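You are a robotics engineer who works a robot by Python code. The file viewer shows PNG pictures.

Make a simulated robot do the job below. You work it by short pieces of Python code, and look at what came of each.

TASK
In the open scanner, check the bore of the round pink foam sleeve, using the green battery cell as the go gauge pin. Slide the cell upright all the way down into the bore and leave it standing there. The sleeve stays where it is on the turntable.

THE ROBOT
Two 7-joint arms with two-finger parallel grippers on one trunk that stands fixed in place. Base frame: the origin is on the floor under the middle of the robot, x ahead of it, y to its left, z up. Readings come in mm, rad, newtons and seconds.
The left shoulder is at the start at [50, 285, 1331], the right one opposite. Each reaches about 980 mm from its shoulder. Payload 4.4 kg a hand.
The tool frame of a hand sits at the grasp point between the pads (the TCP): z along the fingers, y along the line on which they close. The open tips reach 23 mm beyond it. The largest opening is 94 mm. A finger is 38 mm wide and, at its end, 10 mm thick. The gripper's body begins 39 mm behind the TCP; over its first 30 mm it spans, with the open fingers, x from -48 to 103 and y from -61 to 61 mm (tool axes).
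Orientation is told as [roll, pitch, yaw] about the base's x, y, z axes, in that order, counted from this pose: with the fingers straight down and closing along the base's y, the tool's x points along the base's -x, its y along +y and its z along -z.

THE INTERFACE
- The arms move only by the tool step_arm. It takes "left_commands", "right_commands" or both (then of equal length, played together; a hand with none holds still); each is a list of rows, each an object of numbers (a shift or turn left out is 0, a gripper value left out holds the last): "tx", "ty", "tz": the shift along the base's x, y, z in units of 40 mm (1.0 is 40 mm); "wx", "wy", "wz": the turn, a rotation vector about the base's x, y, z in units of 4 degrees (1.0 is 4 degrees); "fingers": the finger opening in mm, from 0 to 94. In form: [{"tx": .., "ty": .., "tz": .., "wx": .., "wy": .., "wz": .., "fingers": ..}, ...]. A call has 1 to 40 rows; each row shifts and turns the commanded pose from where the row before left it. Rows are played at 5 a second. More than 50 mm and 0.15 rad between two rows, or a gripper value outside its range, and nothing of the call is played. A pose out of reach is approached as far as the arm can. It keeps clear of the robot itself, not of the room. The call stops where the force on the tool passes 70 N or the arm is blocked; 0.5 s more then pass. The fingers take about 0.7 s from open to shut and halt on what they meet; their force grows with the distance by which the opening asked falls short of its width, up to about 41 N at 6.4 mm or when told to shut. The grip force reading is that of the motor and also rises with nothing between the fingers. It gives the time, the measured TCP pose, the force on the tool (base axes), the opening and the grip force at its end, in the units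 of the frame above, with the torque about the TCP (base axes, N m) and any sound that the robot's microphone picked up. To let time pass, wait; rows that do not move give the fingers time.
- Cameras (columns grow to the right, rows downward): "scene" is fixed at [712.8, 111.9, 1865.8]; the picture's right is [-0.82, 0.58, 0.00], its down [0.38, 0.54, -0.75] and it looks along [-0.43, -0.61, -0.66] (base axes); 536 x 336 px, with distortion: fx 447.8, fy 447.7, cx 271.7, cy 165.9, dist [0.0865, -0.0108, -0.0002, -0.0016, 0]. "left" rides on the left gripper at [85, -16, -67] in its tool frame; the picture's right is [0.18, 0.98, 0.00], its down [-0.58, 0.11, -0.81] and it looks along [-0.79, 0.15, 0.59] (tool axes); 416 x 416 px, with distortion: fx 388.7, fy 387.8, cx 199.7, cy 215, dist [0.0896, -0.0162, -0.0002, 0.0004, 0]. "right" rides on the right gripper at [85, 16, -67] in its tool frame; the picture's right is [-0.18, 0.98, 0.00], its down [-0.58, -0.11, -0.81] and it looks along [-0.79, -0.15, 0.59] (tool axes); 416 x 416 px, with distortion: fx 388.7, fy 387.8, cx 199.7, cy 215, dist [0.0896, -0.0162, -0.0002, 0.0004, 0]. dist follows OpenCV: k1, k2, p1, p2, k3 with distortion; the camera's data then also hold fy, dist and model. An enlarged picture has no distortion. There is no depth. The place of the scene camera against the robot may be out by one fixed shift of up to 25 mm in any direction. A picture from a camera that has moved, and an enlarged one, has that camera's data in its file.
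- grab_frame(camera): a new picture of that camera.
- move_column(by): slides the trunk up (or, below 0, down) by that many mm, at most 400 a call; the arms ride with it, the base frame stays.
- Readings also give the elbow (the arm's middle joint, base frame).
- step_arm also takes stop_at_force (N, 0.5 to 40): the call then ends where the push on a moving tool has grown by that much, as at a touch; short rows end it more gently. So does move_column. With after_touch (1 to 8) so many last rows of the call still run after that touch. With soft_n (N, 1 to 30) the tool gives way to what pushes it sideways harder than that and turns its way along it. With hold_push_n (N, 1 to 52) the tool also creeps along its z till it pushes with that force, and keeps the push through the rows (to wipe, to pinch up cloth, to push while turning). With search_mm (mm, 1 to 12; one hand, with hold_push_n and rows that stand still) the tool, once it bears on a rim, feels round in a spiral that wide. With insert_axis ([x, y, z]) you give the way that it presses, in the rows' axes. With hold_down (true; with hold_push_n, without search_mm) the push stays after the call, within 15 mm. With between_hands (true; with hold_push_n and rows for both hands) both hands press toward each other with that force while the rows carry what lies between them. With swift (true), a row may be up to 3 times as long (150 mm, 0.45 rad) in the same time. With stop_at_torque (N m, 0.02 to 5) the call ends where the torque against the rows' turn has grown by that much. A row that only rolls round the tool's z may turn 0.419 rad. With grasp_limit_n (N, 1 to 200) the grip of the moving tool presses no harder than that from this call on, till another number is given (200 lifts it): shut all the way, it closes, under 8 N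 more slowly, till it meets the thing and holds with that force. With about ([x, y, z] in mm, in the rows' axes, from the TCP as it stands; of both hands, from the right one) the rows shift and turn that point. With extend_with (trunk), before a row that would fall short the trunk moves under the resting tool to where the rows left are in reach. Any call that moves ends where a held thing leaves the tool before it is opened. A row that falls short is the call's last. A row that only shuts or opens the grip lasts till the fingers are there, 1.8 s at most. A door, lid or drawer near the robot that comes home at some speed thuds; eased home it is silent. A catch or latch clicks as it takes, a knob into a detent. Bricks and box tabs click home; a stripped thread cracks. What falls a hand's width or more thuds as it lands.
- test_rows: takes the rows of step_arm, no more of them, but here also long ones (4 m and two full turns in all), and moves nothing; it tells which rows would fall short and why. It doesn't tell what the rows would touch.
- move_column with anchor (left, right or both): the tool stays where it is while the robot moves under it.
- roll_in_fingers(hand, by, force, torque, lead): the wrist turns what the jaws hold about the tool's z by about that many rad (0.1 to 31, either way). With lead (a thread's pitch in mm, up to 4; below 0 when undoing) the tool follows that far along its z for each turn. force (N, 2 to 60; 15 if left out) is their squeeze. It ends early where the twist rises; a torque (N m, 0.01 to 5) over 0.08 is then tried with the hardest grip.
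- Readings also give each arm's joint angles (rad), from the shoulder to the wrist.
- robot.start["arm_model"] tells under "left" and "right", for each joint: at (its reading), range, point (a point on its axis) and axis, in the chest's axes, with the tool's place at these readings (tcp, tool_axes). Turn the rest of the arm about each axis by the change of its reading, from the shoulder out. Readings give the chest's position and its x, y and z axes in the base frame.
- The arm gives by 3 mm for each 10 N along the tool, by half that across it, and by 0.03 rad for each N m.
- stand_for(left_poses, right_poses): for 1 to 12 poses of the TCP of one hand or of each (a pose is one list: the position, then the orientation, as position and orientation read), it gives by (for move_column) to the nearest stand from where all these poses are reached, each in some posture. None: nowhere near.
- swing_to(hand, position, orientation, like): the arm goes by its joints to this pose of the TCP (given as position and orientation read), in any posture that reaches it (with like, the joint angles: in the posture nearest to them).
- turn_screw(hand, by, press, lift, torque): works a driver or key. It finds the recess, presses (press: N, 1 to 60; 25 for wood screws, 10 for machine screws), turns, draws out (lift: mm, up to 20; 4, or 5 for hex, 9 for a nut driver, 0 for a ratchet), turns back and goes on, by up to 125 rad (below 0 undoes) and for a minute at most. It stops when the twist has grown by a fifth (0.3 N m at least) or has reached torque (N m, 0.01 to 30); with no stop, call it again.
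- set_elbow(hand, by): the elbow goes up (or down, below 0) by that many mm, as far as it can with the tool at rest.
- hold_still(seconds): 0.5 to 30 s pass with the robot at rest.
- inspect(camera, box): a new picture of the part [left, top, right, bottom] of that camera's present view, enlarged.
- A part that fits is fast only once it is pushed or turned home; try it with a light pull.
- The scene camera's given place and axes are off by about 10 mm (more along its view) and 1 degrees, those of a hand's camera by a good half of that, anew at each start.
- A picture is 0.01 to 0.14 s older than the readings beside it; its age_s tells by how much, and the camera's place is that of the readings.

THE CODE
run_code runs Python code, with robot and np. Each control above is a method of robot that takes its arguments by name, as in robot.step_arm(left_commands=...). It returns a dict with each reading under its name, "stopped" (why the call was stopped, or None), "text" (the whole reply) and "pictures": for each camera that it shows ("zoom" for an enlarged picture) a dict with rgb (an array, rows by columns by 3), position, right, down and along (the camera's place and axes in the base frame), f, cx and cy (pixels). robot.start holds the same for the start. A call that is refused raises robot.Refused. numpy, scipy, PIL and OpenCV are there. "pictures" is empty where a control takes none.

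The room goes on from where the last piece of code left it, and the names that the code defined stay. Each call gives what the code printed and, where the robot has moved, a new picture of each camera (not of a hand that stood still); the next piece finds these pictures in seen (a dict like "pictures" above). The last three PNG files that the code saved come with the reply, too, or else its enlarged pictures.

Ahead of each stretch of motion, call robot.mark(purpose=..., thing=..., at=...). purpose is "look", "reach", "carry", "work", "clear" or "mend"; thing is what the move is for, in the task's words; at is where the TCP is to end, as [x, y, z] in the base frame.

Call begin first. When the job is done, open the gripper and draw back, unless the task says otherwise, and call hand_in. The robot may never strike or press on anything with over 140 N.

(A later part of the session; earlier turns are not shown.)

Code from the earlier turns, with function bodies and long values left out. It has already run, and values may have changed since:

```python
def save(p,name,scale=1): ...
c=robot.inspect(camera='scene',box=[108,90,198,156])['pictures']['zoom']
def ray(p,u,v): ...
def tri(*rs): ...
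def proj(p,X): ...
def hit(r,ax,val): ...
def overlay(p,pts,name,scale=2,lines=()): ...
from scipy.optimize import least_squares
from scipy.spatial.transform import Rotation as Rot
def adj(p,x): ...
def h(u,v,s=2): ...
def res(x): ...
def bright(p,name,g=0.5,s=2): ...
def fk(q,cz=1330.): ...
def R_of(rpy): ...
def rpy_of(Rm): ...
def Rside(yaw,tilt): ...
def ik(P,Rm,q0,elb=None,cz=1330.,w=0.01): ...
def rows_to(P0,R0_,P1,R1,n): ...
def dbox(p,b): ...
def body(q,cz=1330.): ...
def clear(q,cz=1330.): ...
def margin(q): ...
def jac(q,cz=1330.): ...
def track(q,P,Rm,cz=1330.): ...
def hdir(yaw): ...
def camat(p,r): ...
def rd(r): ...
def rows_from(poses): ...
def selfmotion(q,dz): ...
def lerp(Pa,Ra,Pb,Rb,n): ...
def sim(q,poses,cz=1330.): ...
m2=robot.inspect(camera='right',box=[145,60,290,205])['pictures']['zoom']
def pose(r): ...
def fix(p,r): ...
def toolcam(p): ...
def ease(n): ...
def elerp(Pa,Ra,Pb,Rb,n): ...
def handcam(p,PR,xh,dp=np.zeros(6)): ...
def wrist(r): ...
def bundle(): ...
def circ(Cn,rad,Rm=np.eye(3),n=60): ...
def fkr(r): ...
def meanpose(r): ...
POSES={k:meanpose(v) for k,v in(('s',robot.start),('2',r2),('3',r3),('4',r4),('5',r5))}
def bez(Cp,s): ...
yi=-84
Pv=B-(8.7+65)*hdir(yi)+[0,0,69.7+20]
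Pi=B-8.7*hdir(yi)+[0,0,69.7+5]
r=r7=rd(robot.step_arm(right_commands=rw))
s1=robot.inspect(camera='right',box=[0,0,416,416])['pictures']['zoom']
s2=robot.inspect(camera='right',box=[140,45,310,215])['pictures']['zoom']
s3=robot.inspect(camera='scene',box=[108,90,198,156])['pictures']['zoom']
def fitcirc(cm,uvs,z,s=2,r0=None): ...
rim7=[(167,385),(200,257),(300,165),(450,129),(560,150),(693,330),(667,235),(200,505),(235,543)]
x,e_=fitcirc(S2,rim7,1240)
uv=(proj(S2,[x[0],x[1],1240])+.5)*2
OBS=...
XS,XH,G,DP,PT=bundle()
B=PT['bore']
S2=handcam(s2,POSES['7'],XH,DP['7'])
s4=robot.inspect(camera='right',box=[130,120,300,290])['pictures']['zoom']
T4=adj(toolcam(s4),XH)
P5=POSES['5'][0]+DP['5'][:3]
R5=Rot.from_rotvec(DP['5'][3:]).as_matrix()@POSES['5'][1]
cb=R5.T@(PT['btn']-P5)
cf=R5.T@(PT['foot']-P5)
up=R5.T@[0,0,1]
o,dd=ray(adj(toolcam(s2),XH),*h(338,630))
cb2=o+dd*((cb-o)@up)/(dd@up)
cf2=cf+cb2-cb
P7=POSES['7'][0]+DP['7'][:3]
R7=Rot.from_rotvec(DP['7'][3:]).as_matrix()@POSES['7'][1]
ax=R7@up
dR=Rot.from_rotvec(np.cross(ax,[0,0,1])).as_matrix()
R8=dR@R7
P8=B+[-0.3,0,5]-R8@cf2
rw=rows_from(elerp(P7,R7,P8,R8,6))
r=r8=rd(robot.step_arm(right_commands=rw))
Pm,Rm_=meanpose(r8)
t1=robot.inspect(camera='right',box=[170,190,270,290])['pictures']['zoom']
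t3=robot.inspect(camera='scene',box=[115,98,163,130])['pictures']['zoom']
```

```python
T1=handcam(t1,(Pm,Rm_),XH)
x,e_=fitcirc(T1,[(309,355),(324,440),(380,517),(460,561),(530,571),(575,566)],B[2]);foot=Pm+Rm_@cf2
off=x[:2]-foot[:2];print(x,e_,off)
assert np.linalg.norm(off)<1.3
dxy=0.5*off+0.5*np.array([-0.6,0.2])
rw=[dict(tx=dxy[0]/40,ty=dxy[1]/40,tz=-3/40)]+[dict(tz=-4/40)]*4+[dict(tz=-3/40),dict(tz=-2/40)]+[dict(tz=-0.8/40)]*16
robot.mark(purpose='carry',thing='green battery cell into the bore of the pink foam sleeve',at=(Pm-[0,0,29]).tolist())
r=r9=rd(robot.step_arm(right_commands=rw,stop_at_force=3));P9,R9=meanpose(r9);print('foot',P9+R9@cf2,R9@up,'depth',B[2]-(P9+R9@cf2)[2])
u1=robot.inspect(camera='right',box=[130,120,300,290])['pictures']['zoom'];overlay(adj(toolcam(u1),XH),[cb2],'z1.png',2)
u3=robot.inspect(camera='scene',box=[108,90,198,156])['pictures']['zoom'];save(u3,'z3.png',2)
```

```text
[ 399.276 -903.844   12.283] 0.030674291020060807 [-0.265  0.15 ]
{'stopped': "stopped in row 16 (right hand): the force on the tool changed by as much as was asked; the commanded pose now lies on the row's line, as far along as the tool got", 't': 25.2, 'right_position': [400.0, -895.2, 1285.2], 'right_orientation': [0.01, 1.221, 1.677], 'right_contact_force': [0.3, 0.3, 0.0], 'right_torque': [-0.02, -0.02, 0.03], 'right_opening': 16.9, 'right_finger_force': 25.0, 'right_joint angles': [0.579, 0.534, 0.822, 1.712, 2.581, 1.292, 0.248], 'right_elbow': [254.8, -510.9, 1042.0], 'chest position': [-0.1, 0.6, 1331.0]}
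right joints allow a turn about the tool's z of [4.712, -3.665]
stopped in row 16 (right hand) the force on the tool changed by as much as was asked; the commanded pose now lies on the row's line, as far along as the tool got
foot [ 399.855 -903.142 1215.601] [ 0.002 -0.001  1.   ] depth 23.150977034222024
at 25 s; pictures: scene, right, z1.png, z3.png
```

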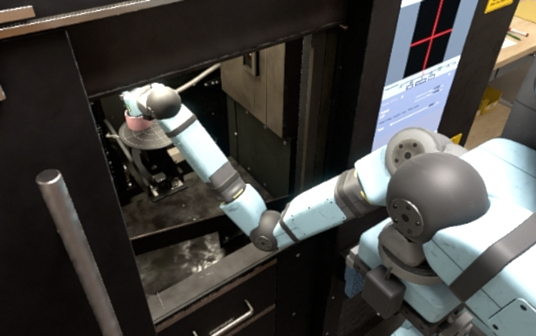

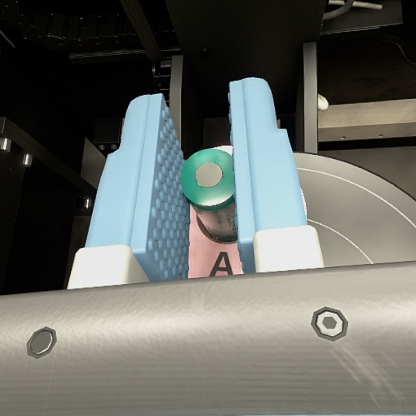

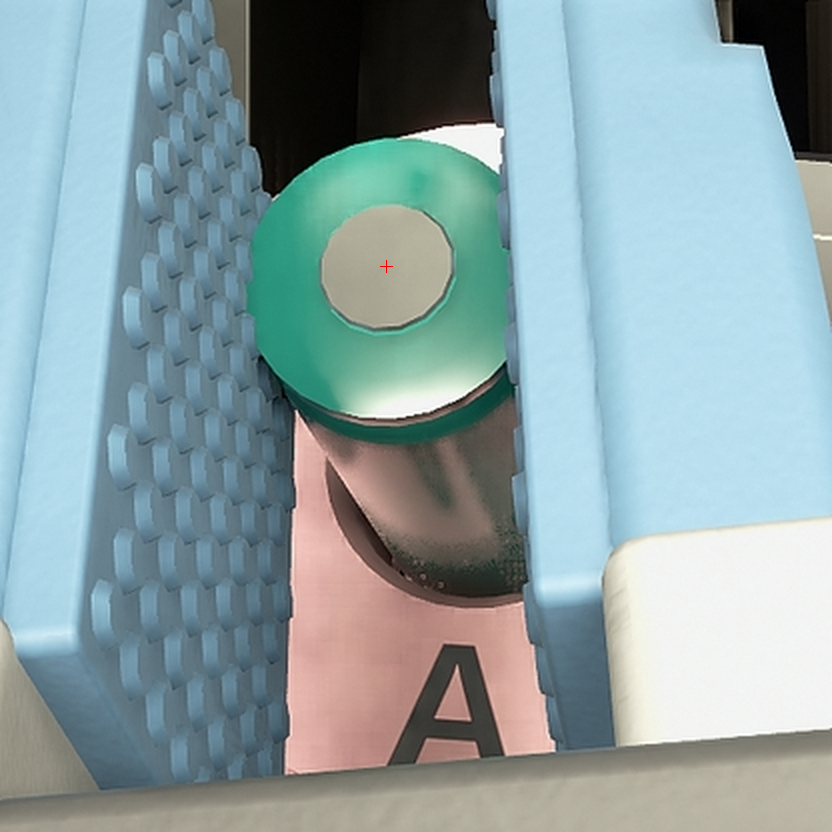

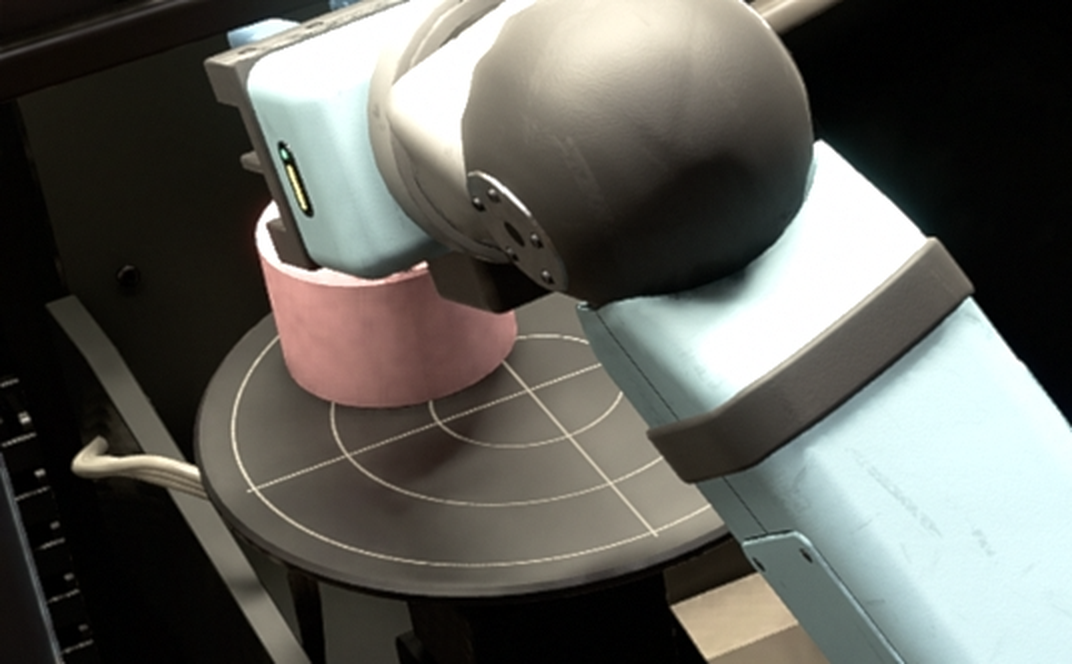

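```python
hd=hdir(yi);Pe=np.array([400,-620,1310.])
Cp=[P9,P9-40*hd+[0,0,60],P9-160*hd+[0,0,60],Pe]
n=12;s_=np.linspace(0,1,n+1);ee=0.25*s_+0.75*(3*s_**2-2*s_**3)
ps=[(bez(Cp,e_),R9) for e_ in ee];rw=rows_from(ps)
for w in rw: w['fingers']=60.
qq,w_,m_=sim(np.array(r9['right_joint angles']),ps,1331.);print(qq,fk(qq)[2][3],w_,m_)
t=robot.test_rows(right_commands=rw)['text'];print(t)
if t.startswith('every') and w_[1]>30:
    robot.mark(purpose='clear',thing='green battery cell',at=Pe.tolist())
    r=rd(robot.step_arm(right_commands=[dict(fingers=40)]+rw))
    v1=robot.inspect(camera='scene',box=[108,90,198,156])['pictures']['zoom'];save(v1,'z1.png',2)
    v2=robot.inspect(camera='scene',box=[112,90,166,130])['pictures']['zoom'];save(v2,'z2.png',2)
    F=np.array([399.3,-903.6,B[2]-24]);overlay(adj(v2,XS),[F+[0,0,65.1]],'z3.png',2,[circ(F+[0,0,64],9.2),circ(B,30.2)])
```

```text
[0.525 0.247 0.439 2.268 2.224 1.728 0.233] [ 268.726 -395.859  988.448] ('panel', 49) 0.25
every row is in reach
{'stopped': None, 't': 28.4, 'right_position': [401.0, -620.0, 1310.4], 'right_orientation': [0.01, 1.223, 1.677], 'right_contact_force': [0.4, 0.7, -0.2], 'right_torque': [-0.03, -0.02, 0.0], 'right_opening': 60.1, 'right_finger_force': 0.0, 'right_joint angles': [0.527, 0.246, 0.44, 2.267, 2.225, 1.726, 0.232], 'right_elbow': [266.6, -394.9, 988.1], 'chest position': [0.3, 0.3, 1329.9]}
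right joints allow a turn about the tool's z of [3.142, -3.491]
at 28 s; pictures: scene, right, z1.png, z2.png, z3.png
```

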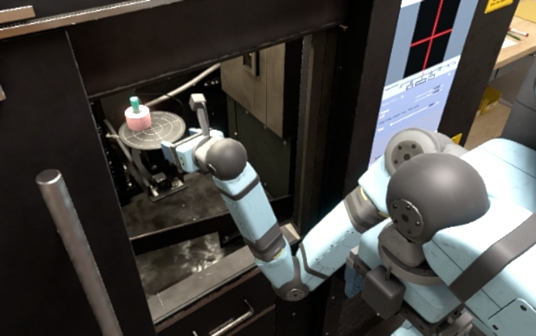

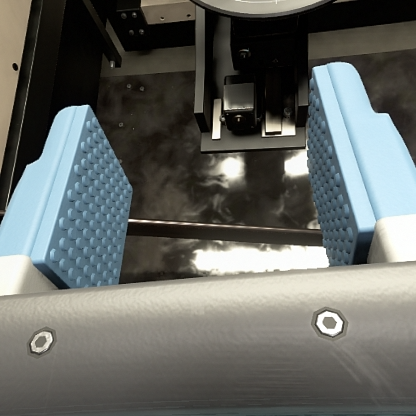

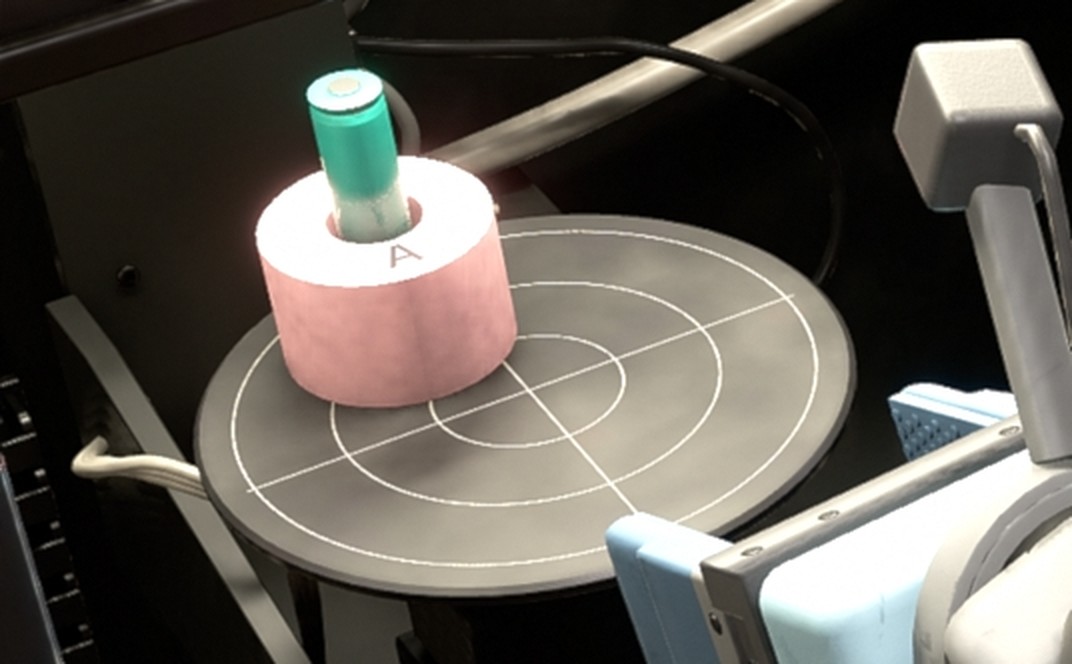

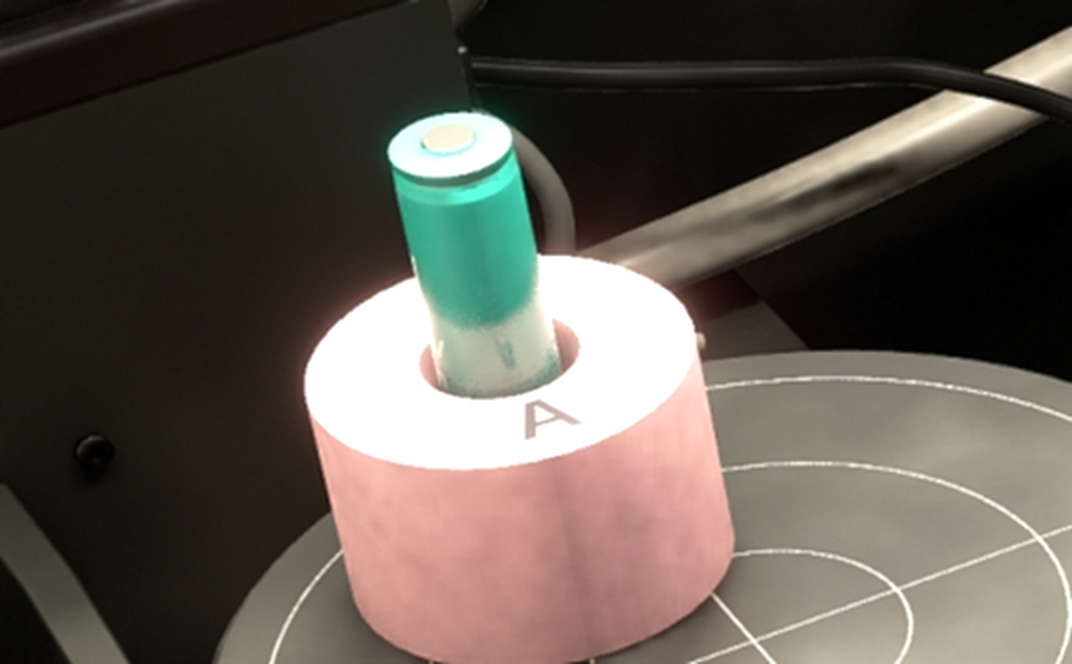

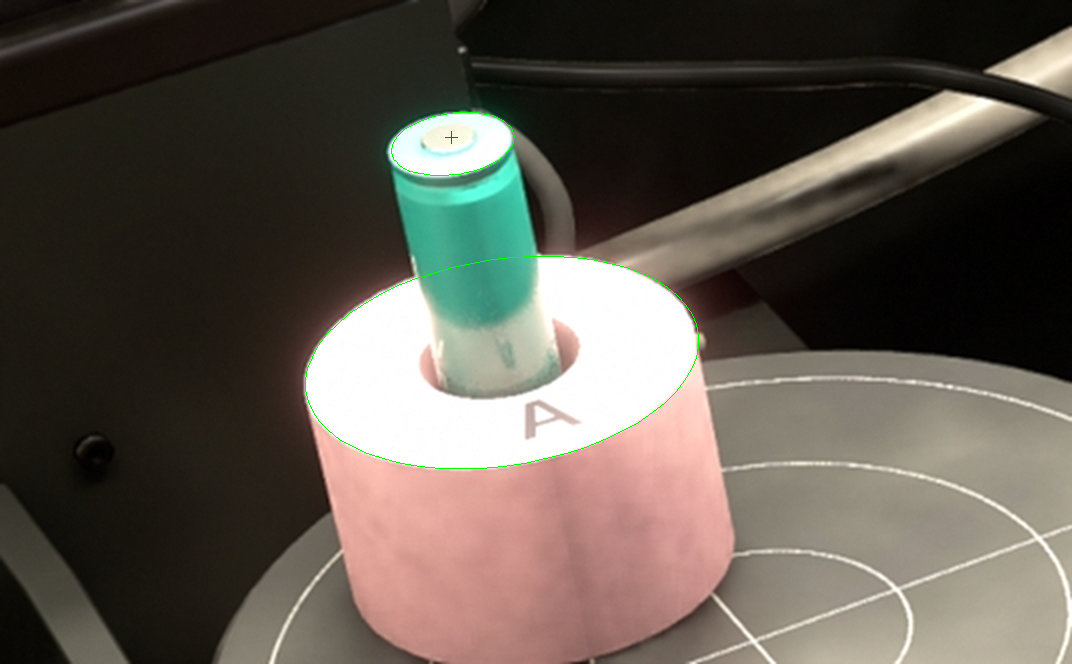

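Request:
hand_in()

```text
Handed in.
```

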